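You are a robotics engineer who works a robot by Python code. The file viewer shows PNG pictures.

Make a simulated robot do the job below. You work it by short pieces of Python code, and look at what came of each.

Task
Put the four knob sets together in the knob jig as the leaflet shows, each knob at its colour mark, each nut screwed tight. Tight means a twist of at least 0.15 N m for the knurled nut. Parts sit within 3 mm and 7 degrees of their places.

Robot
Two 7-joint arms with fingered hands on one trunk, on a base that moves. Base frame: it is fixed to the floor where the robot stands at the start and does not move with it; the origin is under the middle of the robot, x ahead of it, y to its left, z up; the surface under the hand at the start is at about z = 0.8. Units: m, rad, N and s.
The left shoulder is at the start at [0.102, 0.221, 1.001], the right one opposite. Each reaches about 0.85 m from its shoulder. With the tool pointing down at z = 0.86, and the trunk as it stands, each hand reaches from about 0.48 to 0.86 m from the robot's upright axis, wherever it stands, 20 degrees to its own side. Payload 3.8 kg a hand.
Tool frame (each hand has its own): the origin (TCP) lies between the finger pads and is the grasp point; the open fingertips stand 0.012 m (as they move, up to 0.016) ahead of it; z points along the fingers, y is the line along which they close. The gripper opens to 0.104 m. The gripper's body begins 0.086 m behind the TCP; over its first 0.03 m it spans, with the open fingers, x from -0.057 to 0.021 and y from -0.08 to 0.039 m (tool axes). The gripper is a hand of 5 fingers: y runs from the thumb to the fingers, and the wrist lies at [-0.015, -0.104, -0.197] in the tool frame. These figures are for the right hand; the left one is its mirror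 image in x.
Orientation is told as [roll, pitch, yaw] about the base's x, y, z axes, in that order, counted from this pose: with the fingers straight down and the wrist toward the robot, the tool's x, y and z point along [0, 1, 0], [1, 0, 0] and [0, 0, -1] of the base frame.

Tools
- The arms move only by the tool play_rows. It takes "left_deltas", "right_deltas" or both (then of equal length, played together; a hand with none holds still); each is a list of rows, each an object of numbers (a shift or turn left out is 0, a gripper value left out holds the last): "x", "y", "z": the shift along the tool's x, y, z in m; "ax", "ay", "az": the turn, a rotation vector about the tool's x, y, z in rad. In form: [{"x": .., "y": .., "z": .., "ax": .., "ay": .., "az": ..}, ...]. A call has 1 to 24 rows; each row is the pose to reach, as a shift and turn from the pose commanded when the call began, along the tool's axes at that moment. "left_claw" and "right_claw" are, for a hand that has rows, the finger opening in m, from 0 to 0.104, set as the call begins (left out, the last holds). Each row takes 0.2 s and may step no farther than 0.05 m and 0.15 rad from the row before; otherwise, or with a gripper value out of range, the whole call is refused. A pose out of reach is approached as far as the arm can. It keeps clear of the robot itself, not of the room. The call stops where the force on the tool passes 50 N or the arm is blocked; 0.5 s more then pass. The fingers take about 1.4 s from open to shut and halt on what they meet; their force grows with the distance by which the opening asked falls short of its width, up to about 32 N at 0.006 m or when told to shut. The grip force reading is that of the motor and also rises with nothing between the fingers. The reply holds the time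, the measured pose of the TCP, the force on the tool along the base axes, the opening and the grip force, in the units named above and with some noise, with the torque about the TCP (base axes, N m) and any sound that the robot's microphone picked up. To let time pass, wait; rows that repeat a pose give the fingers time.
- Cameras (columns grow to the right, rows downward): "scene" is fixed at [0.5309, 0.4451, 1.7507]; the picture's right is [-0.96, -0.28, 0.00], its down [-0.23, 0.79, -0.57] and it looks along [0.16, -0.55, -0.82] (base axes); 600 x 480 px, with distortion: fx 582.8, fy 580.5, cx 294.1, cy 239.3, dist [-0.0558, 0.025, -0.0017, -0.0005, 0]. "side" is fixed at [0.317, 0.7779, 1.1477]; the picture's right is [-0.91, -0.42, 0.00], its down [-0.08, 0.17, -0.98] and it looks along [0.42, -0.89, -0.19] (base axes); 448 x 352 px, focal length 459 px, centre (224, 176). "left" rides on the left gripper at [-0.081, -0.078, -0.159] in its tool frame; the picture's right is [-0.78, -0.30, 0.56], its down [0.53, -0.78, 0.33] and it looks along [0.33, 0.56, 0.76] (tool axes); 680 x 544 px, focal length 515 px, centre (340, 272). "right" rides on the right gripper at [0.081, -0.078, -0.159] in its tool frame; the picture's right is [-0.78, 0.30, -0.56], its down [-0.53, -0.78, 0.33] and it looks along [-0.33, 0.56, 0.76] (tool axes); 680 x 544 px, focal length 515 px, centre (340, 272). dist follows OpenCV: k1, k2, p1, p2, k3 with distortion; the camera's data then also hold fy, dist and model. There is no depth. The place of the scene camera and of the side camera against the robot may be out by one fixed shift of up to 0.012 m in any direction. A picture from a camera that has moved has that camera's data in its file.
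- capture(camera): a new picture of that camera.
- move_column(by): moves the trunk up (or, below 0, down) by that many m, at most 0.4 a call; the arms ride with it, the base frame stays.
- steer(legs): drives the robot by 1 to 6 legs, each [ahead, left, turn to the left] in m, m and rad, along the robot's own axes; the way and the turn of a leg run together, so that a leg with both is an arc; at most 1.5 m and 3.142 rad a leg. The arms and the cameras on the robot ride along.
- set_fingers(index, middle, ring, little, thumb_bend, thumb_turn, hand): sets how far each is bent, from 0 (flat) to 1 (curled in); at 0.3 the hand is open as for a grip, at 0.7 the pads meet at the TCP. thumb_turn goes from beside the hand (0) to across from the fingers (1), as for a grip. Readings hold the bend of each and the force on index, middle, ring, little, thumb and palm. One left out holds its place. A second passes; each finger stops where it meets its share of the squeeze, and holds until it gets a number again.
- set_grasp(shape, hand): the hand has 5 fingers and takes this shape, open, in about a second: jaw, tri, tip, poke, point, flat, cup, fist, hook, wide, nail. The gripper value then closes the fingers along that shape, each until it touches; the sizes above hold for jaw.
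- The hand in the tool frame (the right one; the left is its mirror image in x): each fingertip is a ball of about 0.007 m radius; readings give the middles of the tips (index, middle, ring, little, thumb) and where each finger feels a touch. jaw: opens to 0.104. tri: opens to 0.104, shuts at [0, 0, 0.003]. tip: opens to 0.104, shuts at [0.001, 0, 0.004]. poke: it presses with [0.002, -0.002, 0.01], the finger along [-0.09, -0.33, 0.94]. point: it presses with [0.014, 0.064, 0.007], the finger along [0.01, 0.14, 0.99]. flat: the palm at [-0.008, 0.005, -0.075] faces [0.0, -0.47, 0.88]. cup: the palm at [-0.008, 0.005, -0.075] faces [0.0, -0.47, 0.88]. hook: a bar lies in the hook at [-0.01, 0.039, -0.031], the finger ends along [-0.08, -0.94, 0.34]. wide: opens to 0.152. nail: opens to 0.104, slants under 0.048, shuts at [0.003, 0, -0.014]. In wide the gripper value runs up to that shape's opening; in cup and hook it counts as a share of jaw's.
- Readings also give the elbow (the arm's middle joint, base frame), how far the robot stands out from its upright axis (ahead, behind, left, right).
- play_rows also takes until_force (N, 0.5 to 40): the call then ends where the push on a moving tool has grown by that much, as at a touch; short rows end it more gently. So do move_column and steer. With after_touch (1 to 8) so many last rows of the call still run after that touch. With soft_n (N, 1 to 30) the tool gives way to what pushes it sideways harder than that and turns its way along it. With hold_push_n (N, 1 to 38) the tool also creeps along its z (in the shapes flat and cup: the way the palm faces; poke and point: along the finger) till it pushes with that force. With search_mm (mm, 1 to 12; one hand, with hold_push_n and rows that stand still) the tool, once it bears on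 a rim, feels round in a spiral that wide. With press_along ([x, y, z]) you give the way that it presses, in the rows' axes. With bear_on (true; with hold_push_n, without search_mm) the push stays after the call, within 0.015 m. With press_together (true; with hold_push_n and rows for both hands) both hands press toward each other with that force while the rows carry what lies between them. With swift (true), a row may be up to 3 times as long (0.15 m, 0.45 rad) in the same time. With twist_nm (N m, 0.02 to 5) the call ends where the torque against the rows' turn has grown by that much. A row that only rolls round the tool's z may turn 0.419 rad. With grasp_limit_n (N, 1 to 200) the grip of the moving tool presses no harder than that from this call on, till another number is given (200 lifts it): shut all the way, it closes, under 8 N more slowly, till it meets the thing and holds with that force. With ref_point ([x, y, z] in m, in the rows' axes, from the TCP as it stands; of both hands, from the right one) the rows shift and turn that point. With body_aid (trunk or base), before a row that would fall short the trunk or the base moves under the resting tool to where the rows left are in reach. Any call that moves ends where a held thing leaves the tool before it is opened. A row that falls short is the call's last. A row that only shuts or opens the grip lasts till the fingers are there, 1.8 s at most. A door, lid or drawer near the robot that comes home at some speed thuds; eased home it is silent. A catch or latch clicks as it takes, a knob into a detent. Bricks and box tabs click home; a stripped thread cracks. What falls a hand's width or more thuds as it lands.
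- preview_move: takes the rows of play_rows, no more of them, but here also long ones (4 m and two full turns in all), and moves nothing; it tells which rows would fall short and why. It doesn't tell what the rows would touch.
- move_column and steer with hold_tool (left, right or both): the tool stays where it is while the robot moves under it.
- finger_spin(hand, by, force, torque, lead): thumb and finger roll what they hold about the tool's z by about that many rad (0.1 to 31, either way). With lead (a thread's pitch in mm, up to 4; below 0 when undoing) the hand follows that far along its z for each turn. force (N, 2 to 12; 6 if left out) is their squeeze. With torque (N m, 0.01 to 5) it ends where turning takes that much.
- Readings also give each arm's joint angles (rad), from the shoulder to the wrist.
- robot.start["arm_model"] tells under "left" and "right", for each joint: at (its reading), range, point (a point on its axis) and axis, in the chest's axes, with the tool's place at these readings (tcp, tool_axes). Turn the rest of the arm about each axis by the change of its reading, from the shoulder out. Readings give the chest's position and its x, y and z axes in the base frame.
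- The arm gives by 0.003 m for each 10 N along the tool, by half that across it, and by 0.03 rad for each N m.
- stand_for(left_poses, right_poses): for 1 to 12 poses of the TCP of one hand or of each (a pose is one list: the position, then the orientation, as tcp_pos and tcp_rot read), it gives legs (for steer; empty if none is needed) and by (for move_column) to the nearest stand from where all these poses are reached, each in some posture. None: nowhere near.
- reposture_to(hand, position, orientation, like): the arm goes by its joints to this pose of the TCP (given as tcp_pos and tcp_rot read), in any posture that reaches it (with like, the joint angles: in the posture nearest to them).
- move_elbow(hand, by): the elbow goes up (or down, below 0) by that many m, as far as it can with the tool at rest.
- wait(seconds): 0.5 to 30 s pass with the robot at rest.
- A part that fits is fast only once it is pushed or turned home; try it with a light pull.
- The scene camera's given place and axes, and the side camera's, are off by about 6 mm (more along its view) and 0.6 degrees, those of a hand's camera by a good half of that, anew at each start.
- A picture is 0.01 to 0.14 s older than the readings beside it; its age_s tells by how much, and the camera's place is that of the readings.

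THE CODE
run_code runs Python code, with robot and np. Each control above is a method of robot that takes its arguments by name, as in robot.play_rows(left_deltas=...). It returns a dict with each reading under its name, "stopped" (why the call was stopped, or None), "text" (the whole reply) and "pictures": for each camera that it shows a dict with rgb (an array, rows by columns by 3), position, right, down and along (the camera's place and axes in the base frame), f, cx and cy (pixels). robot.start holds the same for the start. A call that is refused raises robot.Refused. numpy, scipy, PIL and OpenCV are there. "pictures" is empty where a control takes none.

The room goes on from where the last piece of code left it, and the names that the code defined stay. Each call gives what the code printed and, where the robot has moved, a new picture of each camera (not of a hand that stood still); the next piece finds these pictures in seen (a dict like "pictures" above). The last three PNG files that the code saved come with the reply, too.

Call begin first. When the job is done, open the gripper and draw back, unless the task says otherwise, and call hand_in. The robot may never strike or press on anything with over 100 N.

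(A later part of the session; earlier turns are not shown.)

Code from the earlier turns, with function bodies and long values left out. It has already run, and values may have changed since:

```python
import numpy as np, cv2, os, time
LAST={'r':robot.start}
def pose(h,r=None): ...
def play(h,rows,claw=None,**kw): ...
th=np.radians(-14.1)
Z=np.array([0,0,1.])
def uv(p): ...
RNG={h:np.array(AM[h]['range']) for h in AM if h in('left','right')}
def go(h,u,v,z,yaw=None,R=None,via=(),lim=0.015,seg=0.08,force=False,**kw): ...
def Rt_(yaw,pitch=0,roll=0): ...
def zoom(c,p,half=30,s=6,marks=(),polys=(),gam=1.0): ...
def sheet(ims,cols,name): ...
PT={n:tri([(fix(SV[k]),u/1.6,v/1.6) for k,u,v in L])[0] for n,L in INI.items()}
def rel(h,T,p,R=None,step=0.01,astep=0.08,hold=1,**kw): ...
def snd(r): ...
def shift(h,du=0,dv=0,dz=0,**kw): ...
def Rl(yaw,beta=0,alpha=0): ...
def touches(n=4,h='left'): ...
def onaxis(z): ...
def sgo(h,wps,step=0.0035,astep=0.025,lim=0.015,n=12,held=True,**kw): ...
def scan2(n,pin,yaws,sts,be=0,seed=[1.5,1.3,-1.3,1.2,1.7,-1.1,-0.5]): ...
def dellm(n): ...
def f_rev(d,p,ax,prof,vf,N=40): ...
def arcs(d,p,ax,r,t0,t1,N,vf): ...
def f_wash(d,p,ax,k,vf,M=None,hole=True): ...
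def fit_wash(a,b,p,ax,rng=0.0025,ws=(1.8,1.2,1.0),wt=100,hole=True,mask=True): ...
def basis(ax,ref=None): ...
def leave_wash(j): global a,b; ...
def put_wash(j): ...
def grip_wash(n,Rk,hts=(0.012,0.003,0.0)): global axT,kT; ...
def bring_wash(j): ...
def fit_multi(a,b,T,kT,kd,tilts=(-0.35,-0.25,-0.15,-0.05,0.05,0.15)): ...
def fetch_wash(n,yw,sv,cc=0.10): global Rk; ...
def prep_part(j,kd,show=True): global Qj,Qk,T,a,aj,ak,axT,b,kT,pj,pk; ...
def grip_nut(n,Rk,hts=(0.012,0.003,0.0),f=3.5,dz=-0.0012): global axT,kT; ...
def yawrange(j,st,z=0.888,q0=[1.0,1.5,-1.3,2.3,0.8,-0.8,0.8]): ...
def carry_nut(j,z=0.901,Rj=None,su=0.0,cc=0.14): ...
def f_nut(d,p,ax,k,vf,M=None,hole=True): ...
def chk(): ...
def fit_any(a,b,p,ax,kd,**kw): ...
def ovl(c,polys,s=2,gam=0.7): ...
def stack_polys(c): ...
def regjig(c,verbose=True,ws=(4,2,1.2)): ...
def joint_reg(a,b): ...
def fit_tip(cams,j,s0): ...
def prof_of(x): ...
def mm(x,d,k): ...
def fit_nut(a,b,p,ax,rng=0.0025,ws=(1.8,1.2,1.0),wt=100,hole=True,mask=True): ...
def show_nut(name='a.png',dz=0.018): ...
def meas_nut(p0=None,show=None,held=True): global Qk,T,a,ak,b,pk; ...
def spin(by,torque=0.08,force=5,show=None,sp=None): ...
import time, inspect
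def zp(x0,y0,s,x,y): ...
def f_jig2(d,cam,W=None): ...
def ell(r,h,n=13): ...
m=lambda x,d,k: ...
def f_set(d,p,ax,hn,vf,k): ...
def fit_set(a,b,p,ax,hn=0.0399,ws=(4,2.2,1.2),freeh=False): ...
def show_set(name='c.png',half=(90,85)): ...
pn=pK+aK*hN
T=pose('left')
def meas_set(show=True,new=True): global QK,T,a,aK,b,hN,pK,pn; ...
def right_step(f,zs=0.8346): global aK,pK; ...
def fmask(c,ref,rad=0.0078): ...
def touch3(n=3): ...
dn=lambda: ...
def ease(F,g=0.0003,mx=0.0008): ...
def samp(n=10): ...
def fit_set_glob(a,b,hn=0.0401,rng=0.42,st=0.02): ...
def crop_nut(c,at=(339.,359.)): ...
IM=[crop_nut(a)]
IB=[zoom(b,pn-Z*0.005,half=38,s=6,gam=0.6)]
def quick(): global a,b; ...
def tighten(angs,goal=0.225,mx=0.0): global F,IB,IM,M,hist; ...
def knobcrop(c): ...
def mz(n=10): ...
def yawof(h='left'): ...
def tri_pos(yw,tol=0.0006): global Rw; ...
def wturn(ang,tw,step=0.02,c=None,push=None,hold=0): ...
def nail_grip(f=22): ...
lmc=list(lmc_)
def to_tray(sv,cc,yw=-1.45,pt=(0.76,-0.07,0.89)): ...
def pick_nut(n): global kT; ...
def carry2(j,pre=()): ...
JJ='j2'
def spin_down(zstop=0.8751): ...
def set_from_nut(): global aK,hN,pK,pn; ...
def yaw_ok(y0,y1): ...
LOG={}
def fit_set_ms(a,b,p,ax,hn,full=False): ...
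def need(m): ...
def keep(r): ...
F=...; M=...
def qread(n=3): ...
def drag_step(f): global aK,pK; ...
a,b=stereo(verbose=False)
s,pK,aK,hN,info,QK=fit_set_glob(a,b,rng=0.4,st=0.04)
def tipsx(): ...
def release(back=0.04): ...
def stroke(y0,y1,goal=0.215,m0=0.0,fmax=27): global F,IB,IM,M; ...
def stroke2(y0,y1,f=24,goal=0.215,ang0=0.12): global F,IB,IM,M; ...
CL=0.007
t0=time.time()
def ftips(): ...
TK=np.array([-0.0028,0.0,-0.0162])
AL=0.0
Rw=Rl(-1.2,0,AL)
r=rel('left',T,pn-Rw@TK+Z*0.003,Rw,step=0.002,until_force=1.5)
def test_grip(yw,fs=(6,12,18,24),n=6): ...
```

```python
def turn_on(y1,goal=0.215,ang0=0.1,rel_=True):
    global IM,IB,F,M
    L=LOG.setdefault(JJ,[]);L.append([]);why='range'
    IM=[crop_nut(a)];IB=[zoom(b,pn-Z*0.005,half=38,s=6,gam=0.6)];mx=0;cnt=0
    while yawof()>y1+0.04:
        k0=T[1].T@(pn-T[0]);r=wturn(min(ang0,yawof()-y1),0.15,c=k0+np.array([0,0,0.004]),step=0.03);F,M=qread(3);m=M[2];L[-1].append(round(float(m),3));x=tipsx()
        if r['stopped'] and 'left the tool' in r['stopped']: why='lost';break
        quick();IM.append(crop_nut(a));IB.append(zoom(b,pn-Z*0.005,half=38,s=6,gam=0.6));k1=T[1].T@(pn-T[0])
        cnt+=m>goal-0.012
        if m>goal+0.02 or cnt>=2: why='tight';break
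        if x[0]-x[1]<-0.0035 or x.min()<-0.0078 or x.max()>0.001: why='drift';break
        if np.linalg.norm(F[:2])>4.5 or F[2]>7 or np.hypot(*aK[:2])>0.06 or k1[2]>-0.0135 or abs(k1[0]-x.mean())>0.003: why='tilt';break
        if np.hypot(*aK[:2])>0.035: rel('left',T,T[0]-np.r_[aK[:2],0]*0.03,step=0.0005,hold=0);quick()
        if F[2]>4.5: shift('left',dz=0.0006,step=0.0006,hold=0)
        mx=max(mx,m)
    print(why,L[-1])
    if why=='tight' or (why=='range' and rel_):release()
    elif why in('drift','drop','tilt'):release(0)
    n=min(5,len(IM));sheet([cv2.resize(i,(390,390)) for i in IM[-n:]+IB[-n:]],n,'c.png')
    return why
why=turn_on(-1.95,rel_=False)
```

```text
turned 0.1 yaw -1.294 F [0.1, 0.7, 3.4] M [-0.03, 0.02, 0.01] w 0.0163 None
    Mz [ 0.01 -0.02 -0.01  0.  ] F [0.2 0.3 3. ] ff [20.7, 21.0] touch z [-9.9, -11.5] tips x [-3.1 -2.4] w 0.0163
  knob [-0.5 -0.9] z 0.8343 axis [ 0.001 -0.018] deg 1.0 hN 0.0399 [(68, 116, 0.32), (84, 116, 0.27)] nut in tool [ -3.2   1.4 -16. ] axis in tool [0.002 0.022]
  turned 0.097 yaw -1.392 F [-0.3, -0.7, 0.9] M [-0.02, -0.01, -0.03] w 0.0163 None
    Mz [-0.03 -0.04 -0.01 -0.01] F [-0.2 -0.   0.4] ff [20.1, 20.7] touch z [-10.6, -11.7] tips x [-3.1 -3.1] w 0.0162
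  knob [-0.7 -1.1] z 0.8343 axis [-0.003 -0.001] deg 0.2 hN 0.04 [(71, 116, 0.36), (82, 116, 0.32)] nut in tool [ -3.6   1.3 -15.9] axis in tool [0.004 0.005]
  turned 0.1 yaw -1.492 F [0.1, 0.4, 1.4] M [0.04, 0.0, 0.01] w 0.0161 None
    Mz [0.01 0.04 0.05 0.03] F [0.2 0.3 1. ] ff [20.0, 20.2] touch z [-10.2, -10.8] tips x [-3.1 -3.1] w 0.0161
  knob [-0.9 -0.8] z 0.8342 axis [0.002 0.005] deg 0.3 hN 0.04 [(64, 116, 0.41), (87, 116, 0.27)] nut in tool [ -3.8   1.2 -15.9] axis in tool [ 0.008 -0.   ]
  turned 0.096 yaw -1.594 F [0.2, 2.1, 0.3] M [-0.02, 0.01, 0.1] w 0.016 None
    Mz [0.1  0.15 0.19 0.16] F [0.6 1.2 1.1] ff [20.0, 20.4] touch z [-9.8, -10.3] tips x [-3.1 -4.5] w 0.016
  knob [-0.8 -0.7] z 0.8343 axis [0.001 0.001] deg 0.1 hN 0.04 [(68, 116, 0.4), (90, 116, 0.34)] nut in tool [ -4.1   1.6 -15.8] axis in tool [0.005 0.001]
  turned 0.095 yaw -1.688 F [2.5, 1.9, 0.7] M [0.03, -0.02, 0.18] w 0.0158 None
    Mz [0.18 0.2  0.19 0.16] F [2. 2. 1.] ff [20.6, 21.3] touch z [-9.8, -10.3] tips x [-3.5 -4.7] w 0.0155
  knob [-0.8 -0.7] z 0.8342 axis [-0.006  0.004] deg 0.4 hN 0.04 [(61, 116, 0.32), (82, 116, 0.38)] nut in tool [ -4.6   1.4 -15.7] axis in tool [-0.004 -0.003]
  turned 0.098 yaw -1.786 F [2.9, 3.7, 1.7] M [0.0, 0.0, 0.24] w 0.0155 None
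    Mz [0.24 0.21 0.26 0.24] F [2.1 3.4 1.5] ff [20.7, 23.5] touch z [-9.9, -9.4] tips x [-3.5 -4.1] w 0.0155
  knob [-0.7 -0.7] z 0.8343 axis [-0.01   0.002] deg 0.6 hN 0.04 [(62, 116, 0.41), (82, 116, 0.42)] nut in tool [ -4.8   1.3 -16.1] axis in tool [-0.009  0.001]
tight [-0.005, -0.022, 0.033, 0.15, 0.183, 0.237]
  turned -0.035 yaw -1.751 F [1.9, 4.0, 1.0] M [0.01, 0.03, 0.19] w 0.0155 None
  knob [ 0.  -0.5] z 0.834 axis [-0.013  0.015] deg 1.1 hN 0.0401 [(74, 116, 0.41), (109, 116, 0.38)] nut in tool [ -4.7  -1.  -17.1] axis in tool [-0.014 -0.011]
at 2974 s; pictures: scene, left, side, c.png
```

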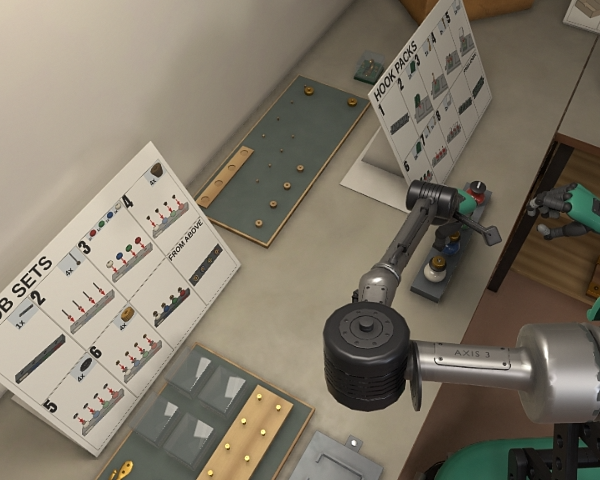

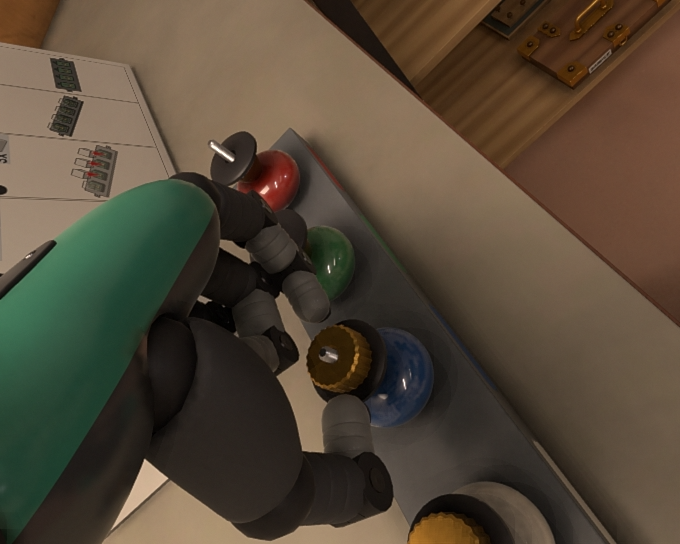

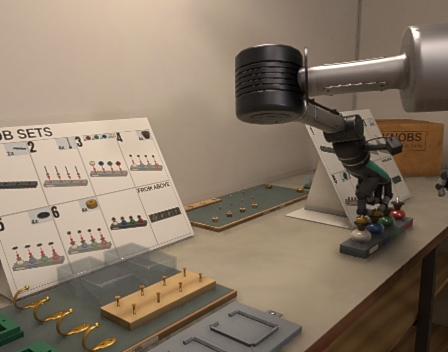

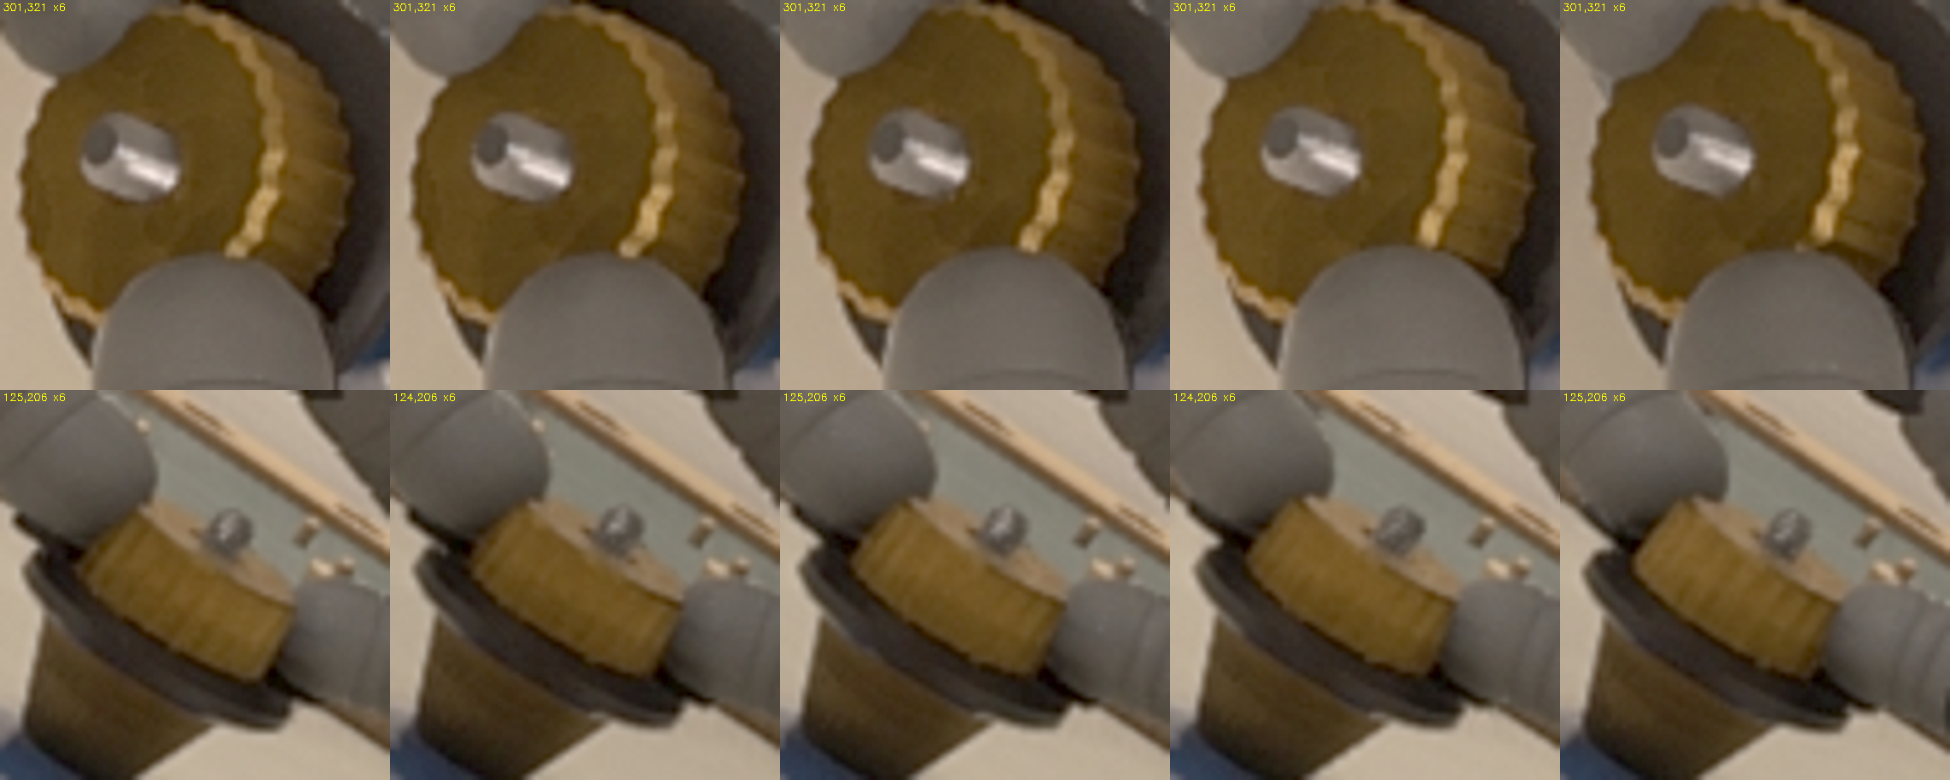

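```python
import time, inspect
meas_set(False)
print(LOG['j2'][-4:])
yaw_ok(-1.3,-2.6)
test_grip(-1.4)
```

```text
knob [ 0.6 -0.4] z 0.8339 axis [-0.016  0.021] deg 1.5 hN 0.0402 [(76, 116, 0.45), (98, 116, 0.34)] nut in tool [ -5.   -1.4 -17.3] axis in tool [-0.018 -0.017]
[[0.003, 0.035, 0.023, 0.058, 0.073, 0.057, 0.1, 0.13], [-0.018, 0.018, 0.028, 0.062, -0.02], [0.005, -0.015], [-0.005, -0.022, 0.033, 0.15, 0.183, 0.237]]
  range -1.3 -2.6 [ 0.83  1.22 -0.84  1.68  1.92 -1.3  -1.33] {'hook': (0.067, 'lit'), 'knob': (0.294, 'wrist'), 'wall': (0.377, 'wrist'), 'table': (0.125, 'wrist')} 0.0 every row is in reach
  knob [-0.4 -0.3] z 0.8341 axis [-0.003  0.013] deg 0.8 hN 0.0401 [(70, 116, 0.37), (102, 116, 0.41)] nut in tool [ -3.7   0.2 -11.4] axis in tool [-0.003 -0.005]
  knob [-0.8 -0.7] z 0.8343 axis [0.005 0.005] deg 0.4 hN 0.0399 [(88, 116, 0.42), (106, 116, 0.33)] nut in tool [ -2.5   0.8 -16.3] axis in tool [ 0.01  -0.006]
  knob [-1.  -0.6] z 0.8344 axis [0.008 0.012] deg 0.8 hN 0.0398 [(84, 116, 0.52), (103, 116, 0.36)] nut in tool [ -2.8  -0.5 -16.7] axis in tool [ 0.008 -0.009]
   6 [[-3.2, 15.2, -13.7], [-3.0, -16.3, -15.4]] [-0.05, 0.0, 0.01] [-0.3, 0.5, 0.6] 0.0172
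   12 [[-3.2, 15.2, -13.2], [-3.0, -16.3, -15.4]] [-0.02, 0.01, 0.01] [0.8, -0.4, 0.4] 0.0159
   18 [[-3.9, 15.2, -12.3], [-3.0, -16.3, -15.4]] [-0.03, 0.02, 0.03] [1.1, -1.3, 1.0] 0.0151
   24 [[-2.4, 15.3, -12.9], [-3.0, -16.3, -15.4]] [-0.06, 0.01, 0.0] [0.3, -1.6, 0.9] 0.0151
   .. [[-2.4, 15.3, -12.9], [-3.0, -16.3, -15.4]] [-0.06, -0.02, -0.02] [0.7, -0.3, 2.3] [21.9, 20.8]
   .. [[-2.4, 15.3, -12.9], [-3.0, -16.3, -15.4]] [-0.07, 0.03, -0.01] [-0.4, -0.7, 2.0] [21.9, 20.7]
   .. [[-2.4, 15.3, -12.9], [-3.0, -16.3, -15.4]] [-0.04, -0.02, 0.0] [-1.0, -0.1, 1.9] [21.9, 20.8]
   .. [[-2.4, 15.3, -12.9], [-3.0, -16.3, -15.4]] [-0.03, 0.01, 0.0] [0.1, -1.6, 2.2] [21.9, 20.7]
   .. [[-2.4, 15.3, -12.9], [-3.0, -16.3, -15.4]] [0.0, 0.02, 0.03] [0.5, -0.7, 1.7] [21.9, 20.9]
   .. [[-2.4, 15.3, -12.9], [-3.0, -16.3, -15.4]] [-0.06, 0.04, 0.05] [-0.5, -0.7, 1.2] [21.9, 20.8]
  touch [[-1.9, 9.8, -8.4], [-4.3, -11.6, -11.5]] ff 22.0 20.9 w 0.0151 tips [[-2.4, 15.3, -12.9], [-3.0, -16.3, -15.4]] F [ 0.05 -1.    1.66] z 0.8579
  knob [-1.2 -0.6] z 0.8344 axis [-0.007 -0.007] deg 0.5 hN 0.0399 [(63, 116, 0.33), (85, 116, 0.32)] nut in tool [ -3.8   0.6 -16. ] axis in tool [-0.011  0.008]
at 2988 s; pictures: scene, left, side, c.png
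```

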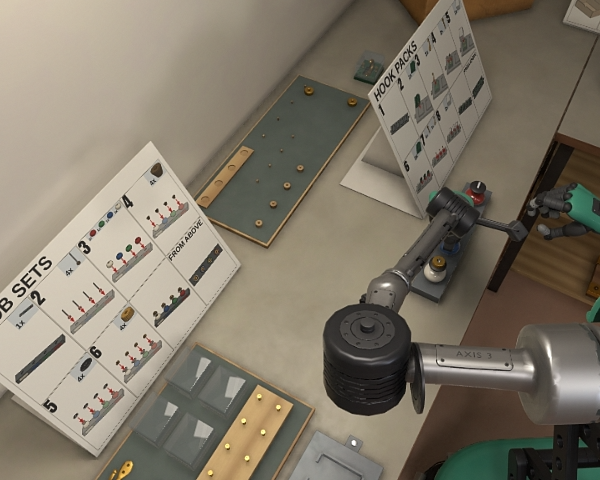

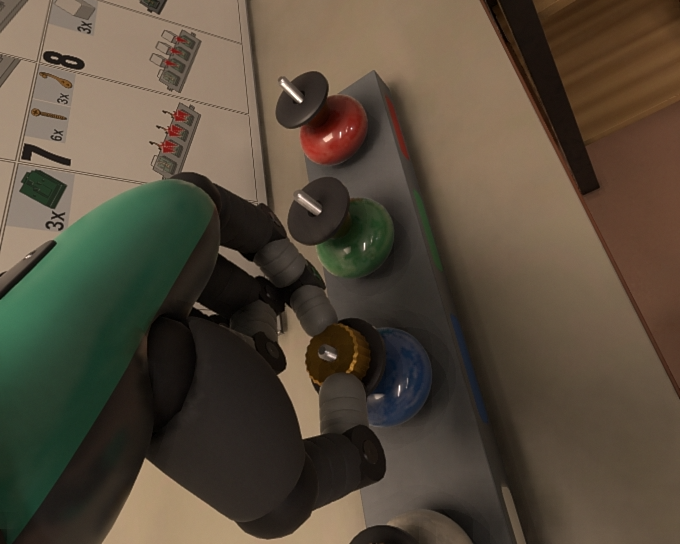

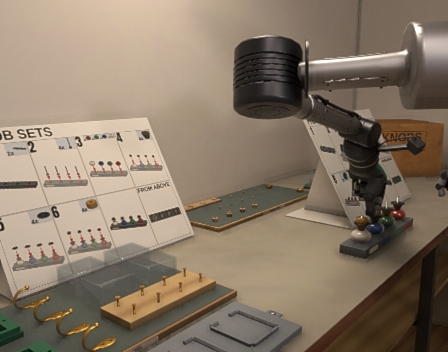

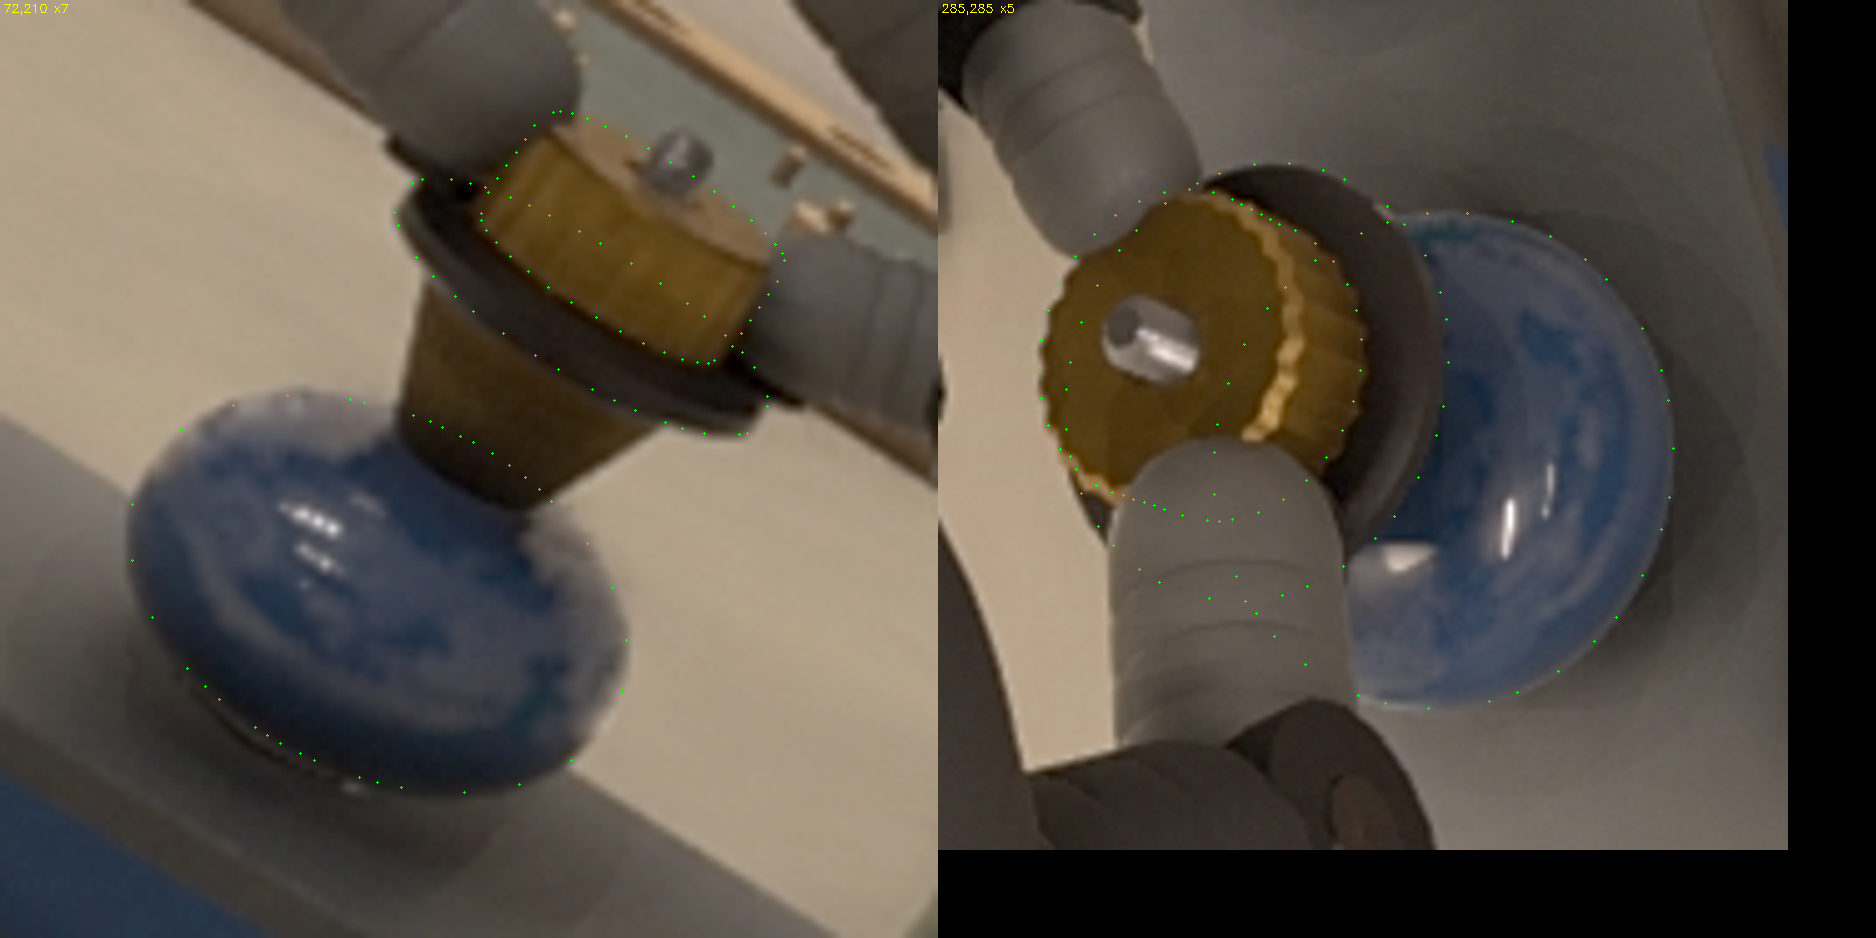

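```python
why=turn_on(-2.4,goal=0.215)
```

```text
turned 0.096 yaw -1.499 F [1.1, -0.3, 2.0] M [-0.04, 0.01, 0.05] w 0.0151 None
    Mz [0.05 0.03 0.03 0.06] F [ 0.8 -0.8  0.9] ff [22.2, 20.5] touch z [-9.0, -10.9] tips x [-2.4 -3. ] w 0.0151
  knob [-1.2 -0.9] z 0.8343 axis [-0.027 -0.013] deg 1.7 hN 0.04 [(66, 116, 0.42), (84, 116, 0.34)] nut in tool [ -4.    0.8 -15.9] axis in tool [-0.031  0.009]
  turned 0.103 yaw -1.602 F [0.8, -0.3, 1.1] M [-0.03, -0.02, 0.14] w 0.0151 None
    Mz [0.14 0.13 0.09 0.07] F [0.7 0.1 0.8] ff [21.6, 21.1] touch z [-9.1, -9.7] tips x [-2.4 -3. ] w 0.0151
  knob [-1.2 -0.8] z 0.8344 axis [-0.014 -0.009] deg 0.9 hN 0.04 [(63, 116, 0.38), (78, 116, 0.3)] nut in tool [ -4.7   0.9 -16.1] axis in tool [-0.018  0.009]
  turned 0.094 yaw -1.696 F [2.2, 1.4, 2.5] M [0.02, 0.0, 0.18] w 0.0151 None
    Mz [0.18 0.21 0.2  0.22] F [2.  1.2 1.3] ff [20.8, 21.7] touch z [-8.9, -10.0] tips x [-2.4 -4.4] w 0.015
  knob [-1.  -0.8] z 0.8343 axis [-0.016 -0.008] deg 1.0 hN 0.04 [(66, 116, 0.43), (82, 116, 0.42)] nut in tool [ -4.5   0.9 -16. ] axis in tool [-0.019  0.009]
  turned 0.097 yaw -1.793 F [3.6, 1.3, 1.6] M [-0.03, 0.05, 0.27] w 0.0147 None
    Mz [0.27 0.25 0.25 0.24] F [3.  1.  1.1] ff [22.6, 21.9] touch z [-9.1, -10.6] tips x [-2.4 -4.4] w 0.0146
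  knob [-0.9 -0.8] z 0.8342 axis [-0.016 -0.006] deg 1.0 hN 0.0401 [(62, 116, 0.42), (82, 116, 0.45)] nut in tool [ -4.6   1.  -16.1] axis in tool [-0.013  0.005]
tight [0.042, 0.107, 0.203, 0.253]
  turned -0.033 yaw -1.76 F [1.9, 1.8, 0.3] M [-0.04, 0.0, 0.2] w 0.0146 None
  knob [-0.7 -0.6] z 0.8342 axis [-0.008  0.007] deg 0.6 hN 0.04 [(81, 116, 0.36), (103, 116, 0.35)] nut in tool [ -4.    0.1 -16.3] axis in tool [-0.012 -0.01 ]
at 3000 s; pictures: scene, left, side, c.png
```

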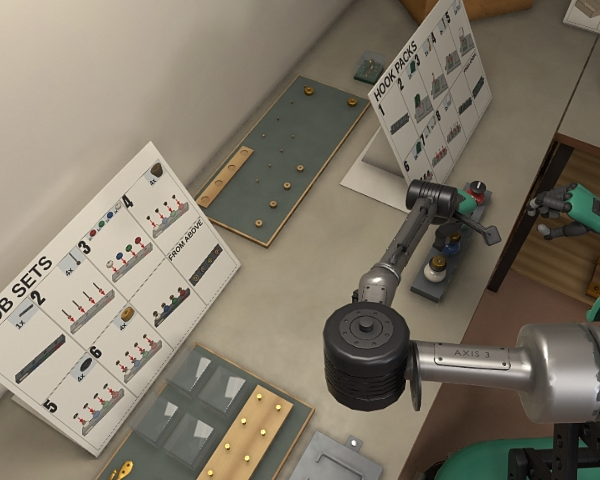

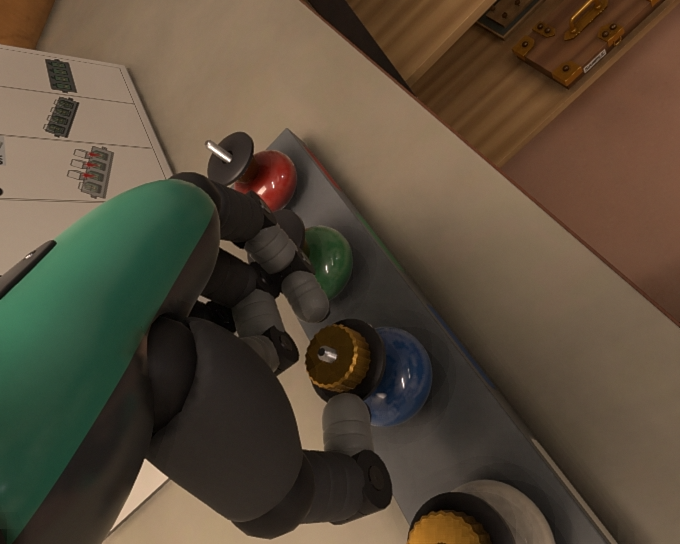

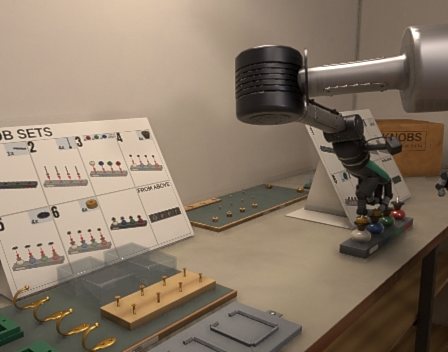

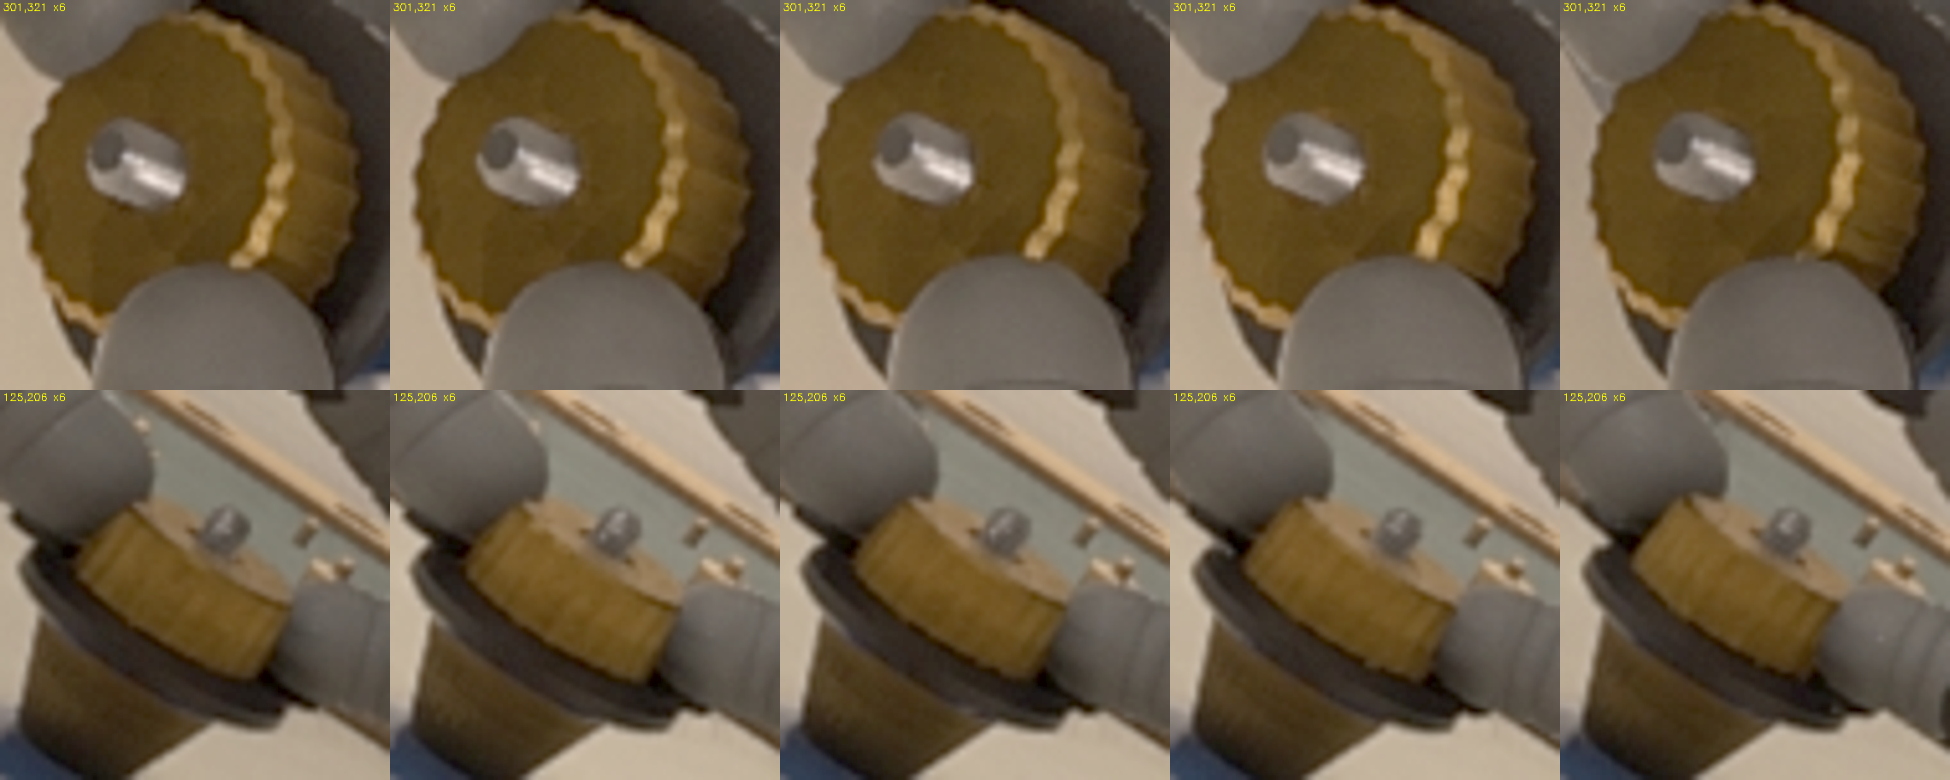

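```python
r=LAST['r'];print(r['left_finger forces'],r['left_fingertips'])
T=pose('left')
for j in ('j1','j3'):
    print(j,'rod tip in tool',np.round(T[1].T@(np.r_[PT[j][:2],0.8775]-T[0])*1000,1))
yaw_ok(-0.8,-1.5)
yaw_ok(-2.1,-2.8)
```

```text
[0.0, 0.1, 0.0, 0.0, 0.1, 0.0] [[-0.0023, 0.0229, -0.014], [0.0092, -0.0041, -0.0471], [0.0248, -0.008, -0.0552], [0.0371, -0.0082, -0.0626], [-0.0014, -0.0227, -0.0153]]
j1 rod tip in tool [-16.1 -70.  -19.9]
j3 rod tip in tool [ 10.2  68.2 -20.3]
  range -0.8 -1.5 [ 0.67  1.55 -0.88  2.14  1.24 -0.66  0.21] {'hook': (0.067, 'lit'), 'knob': (0.332, 'wrist'), 'wall': (0.445, 'wrist'), 'table': (0.124, 'wrist')} 0.0 every row is in reach
  range -2.1 -2.8 [ 0.87  1.13 -0.84  1.6   1.9  -1.47 -1.47] {'hook': (0.06, 'wrist'), 'knob': (0.296, 'wrist'), 'wall': (0.372, 'wrist'), 'table': (0.131, 'wrist')} 0.0 every row is in reach
at 3000 s; pictures: scene, side
```

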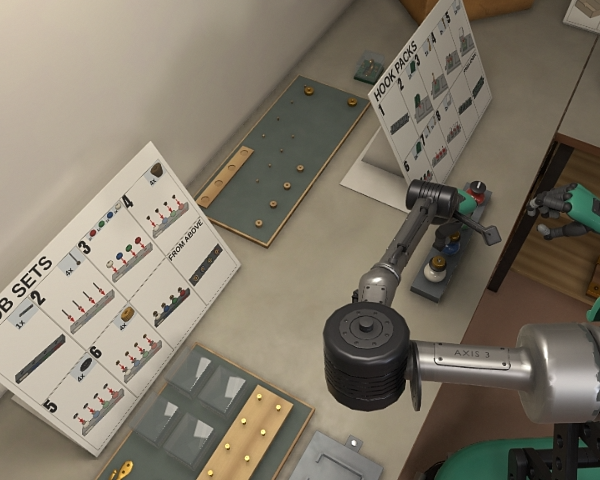

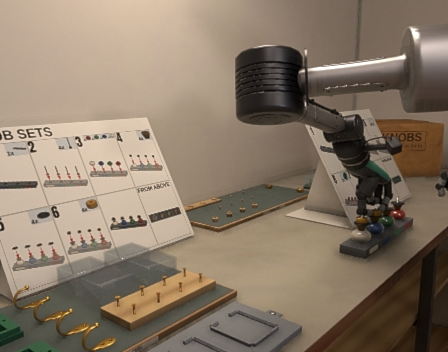

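```python
test_grip(-0.9,n=2)
why=turn_on(-1.45,goal=0.215)
```

```text
knob [-0.9 -0.8] z 0.8342 axis [0.003 0.009] deg 0.6 hN 0.0399 [(87, 116, 0.28), (104, 116, 0.37)] nut in tool [ -2.9   2.  -10.8] axis in tool [ 0.007 -0.007]
  knob [-0.9 -0.8] z 0.8343 axis [0.008 0.001] deg 0.5 hN 0.0399 [(82, 116, 0.3), (103, 116, 0.38)] nut in tool [ -3.7   0.4 -17.1] axis in tool [0.006 0.001]
  knob [-1.  -0.8] z 0.8343 axis [0.008 0.007] deg 0.6 hN 0.0399 [(90, 116, 0.42), (98, 116, 0.3)] nut in tool [ -2.6   0.4 -16.2] axis in tool [0.008 0.006]
   6 [[-3.2, 15.5, -14.3], [-1.8, -16.3, -15.2]] [-0.02, -0.04, 0.0] [0.5, -0.2, 0.9] 0.0171
   12 [[-3.2, 15.5, -14.3], [-3.0, -15.5, -15.0]] [-0.02, 0.03, 0.0] [-0.2, 0.4, 1.2] 0.0171
   18 [[-4.5, 15.8, -13.7], [-3.0, -15.5, -15.0]] [-0.02, -0.03, 0.01] [-0.2, -0.2, 0.4] 0.0165
   24 [[-2.4, 15.8, -13.3], [-3.0, -15.5, -15.0]] [-0.02, -0.01, -0.01] [-0.6, 0.2, 1.4] 0.016
   .. [[-2.4, 15.8, -13.3], [-3.0, -15.5, -15.0]] [0.0, -0.01, -0.01] [-0.5, -0.3, 2.0] [20.7, 21.0]
   .. [[-2.4, 15.8, -13.3], [-3.0, -15.5, -15.0]] [0.0, -0.01, -0.03] [0.2, 0.1, 2.1] [20.6, 21.0]
  touch [[-1.1, 11.6, -9.7], [-0.8, -10.1, -10.9]] ff 20.8 20.8 w 0.016 tips [[-2.4, 15.8, -13.3], [-3.0, -15.5, -15.0]] F [0.03 0.03 1.33] z 0.8566
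  knob [-0.9 -1.2] z 0.8344 axis [ 0.017 -0.007] deg 1.1 hN 0.0399 [(65, 116, 0.29), (76, 116, 0.33)] nut in tool [ -2.9   1.2 -16. ] axis in tool [0.007 0.023]
  turned 0.096 yaw -1.002 F [0.1, 2.6, 1.8] M [0.04, 0.04, 0.06] w 0.0156 None
    Mz [0.06 0.06 0.1  0.07] F [-0.2  2.3  1.3] ff [20.1, 22.2] touch z [-8.6, -8.3] tips x [-2.4 -3.5] w 0.0157
  knob [-0.8 -1.2] z 0.8344 axis [ 0.016 -0.031] deg 2.0 hN 0.0399 [(65, 116, 0.35), (79, 116, 0.3)] nut in tool [ -3.2   1.6 -15.5] axis in tool [-0.001  0.039]
  turned 0.101 yaw -1.099 F [2.4, 2.7, 0.9] M [0.04, -0.02, 0.14] w 0.0158 None
    Mz [0.14 0.16 0.19 0.19] F [2.5 1.9 1.3] ff [20.7, 21.6] touch z [-9.9, -9.2] tips x [-3.4 -4.7] w 0.0156
  knob [-1.  -1.2] z 0.8343 axis [-0.001 -0.024] deg 1.4 hN 0.04 [(66, 116, 0.35), (85, 116, 0.4)] nut in tool [ -3.9   1.4 -15.6] axis in tool [-0.01   0.024]
  turned 0.096 yaw -1.195 F [2.4, 3.0, 1.5] M [0.04, 0.06, 0.26] w 0.0149 None
    Mz [0.26 0.24 0.24 0.23] F [2.5 2.5 2.7] ff [21.2, 23.0] touch z [-9.9, -9.2] tips x [-3.4 -4.7] w 0.0149
  knob [-1.1 -0.8] z 0.8344 axis [-0.001 -0.011] deg 0.6 hN 0.0399 [(69, 116, 0.34), (85, 116, 0.29)] nut in tool [ -3.2   1.1 -15.2] axis in tool [-0.006  0.009]
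tight [0.073, 0.17, 0.242]
  turned -0.038 yaw -1.158 F [0.7, 2.2, 2.8] M [0.08, 0.03, 0.24] w 0.0149 None
  knob [-1.  -0.7] z 0.8344 axis [0.006 0.007] deg 0.5 hN 0.0398 [(83, 116, 0.41), (103, 116, 0.35)] nut in tool [ -2.7  -0.1 -15.8] axis in tool [0.009 0.002]
at 3023 s; pictures: scene, left, side, c.png
```

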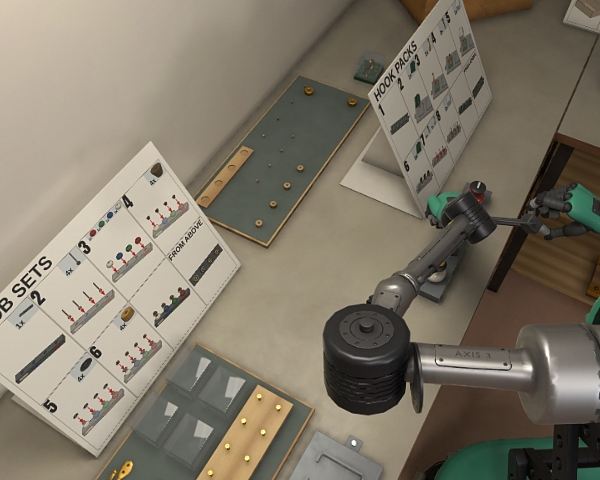

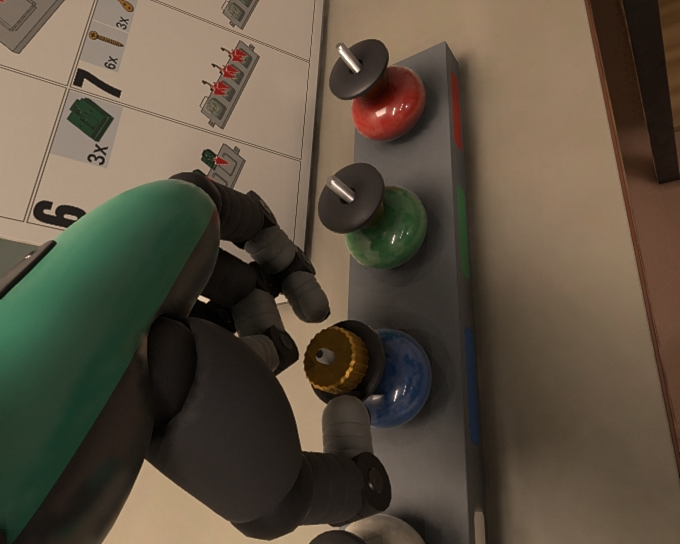

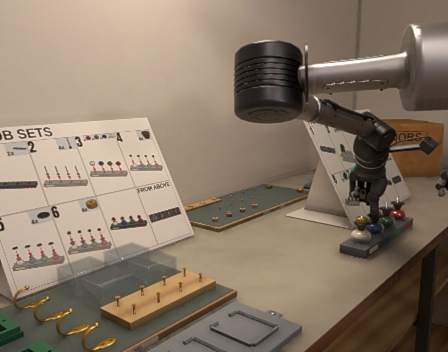

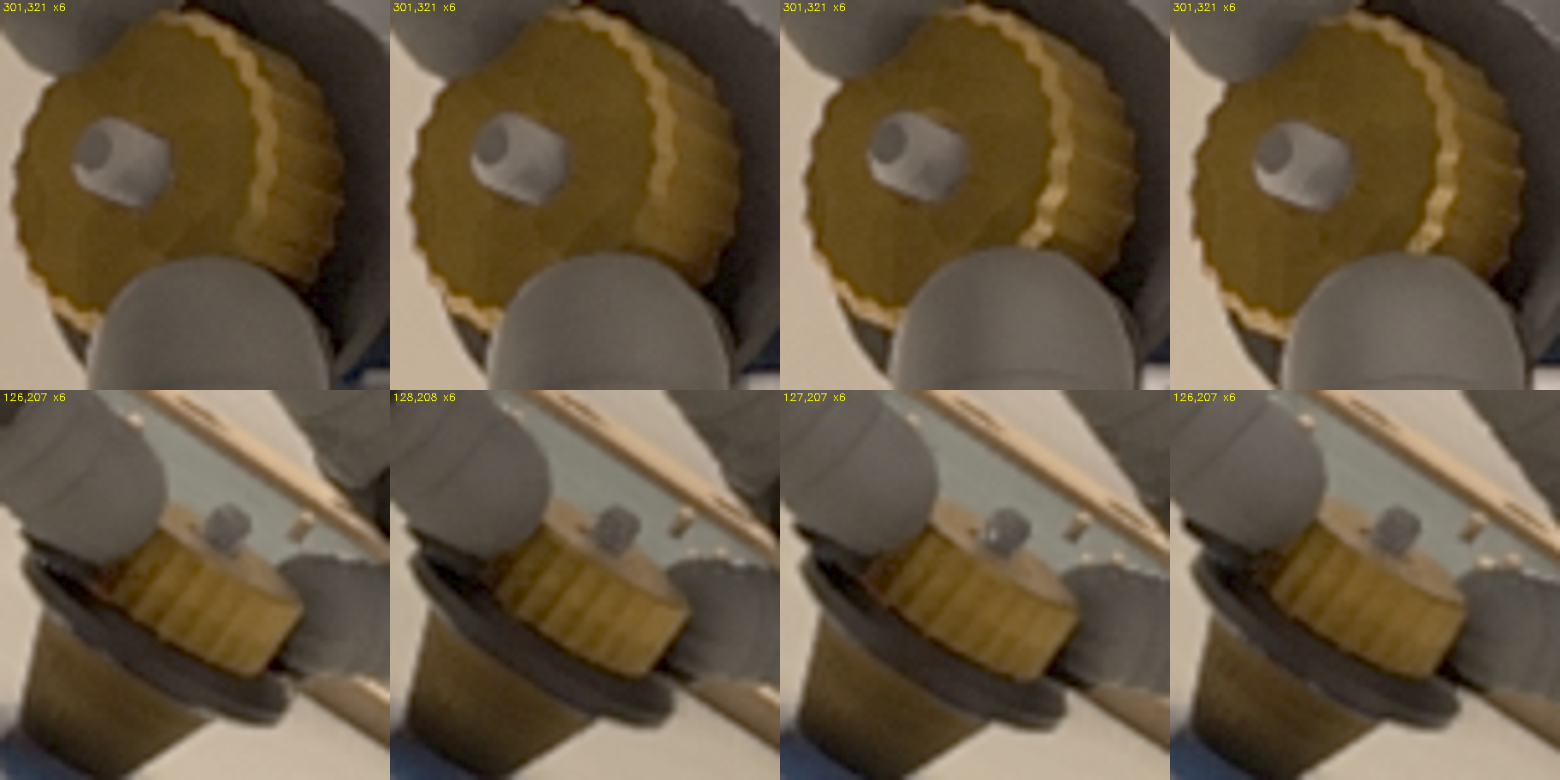

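```python
T=pose('left')
r=rel('left',T,T[0]+Z*0.012,step=0.002,until_force=2);print(r['stopped'],r['left_force'])
r=rel('left',pose('left'),pose('left')[0]+Z*0.04,step=0.008);print(r['stopped'],r['left_force'])
```

```text
None [-0.2, 0.4, 0.2]
None [0.4, 0.1, -0.2]
at 3026 s; pictures: scene, left, side
```

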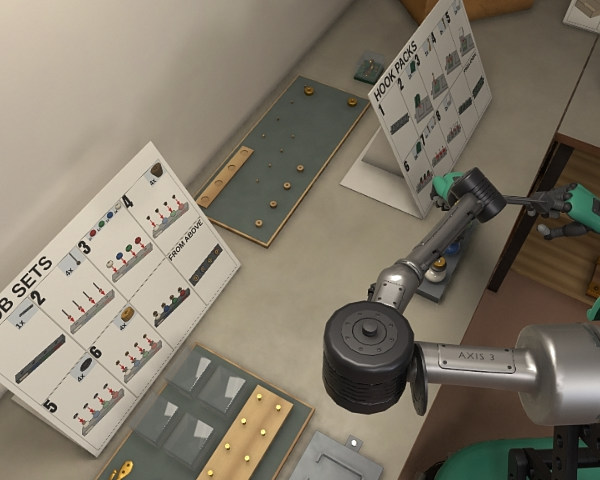

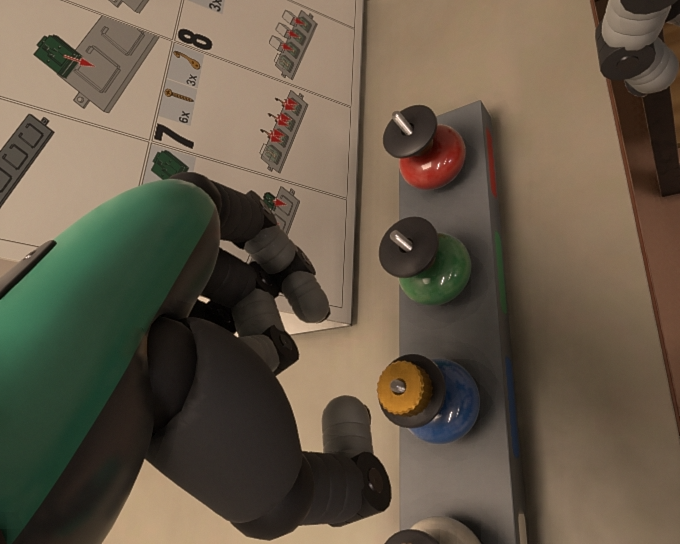

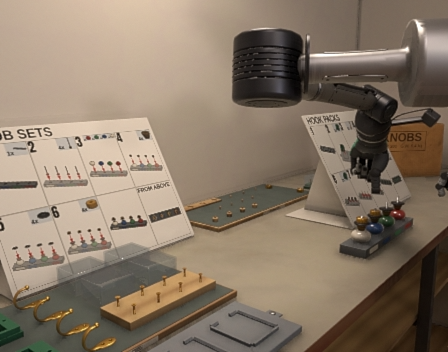

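```python
r=go('right',0.26,-0.20,0.96,R=Rt_(0.15,-0.85))
print(RNG['left'],th,PT['n3'],PT['n4'],uv(PT['n3']),uv(PT['n4']),lmc)
```

```text
right at [ 0.261  -0.2005  0.963 ] 0.153 {'hook': (0.31, 'tip'), 'knob': (0.612, 'tip'), 'wall': (0.732, 'tip'), 'table': (0.316, 'wrist')} q [1.258, 0.955, -1.635, 2.232, 2.128, 0.183, -1.004]
[[-1.1519  2.9671]
 [-0.4014  2.5656]
 [-2.5656  2.5656]
 [ 0.0349  2.5133]
 [-2.8623  2.8623]
 [-2.0071  2.0071]
 [-3.002   3.002 ]] -0.24609142453120045 [ 0.8052 -0.6026  0.8224] [ 0.698  -0.5917  0.8224] [ 0.9277 -0.3883  0.8224] [ 0.8211 -0.4038  0.8224] ['n3', 'n4']
at 3027 s; pictures: scene, right, side
```

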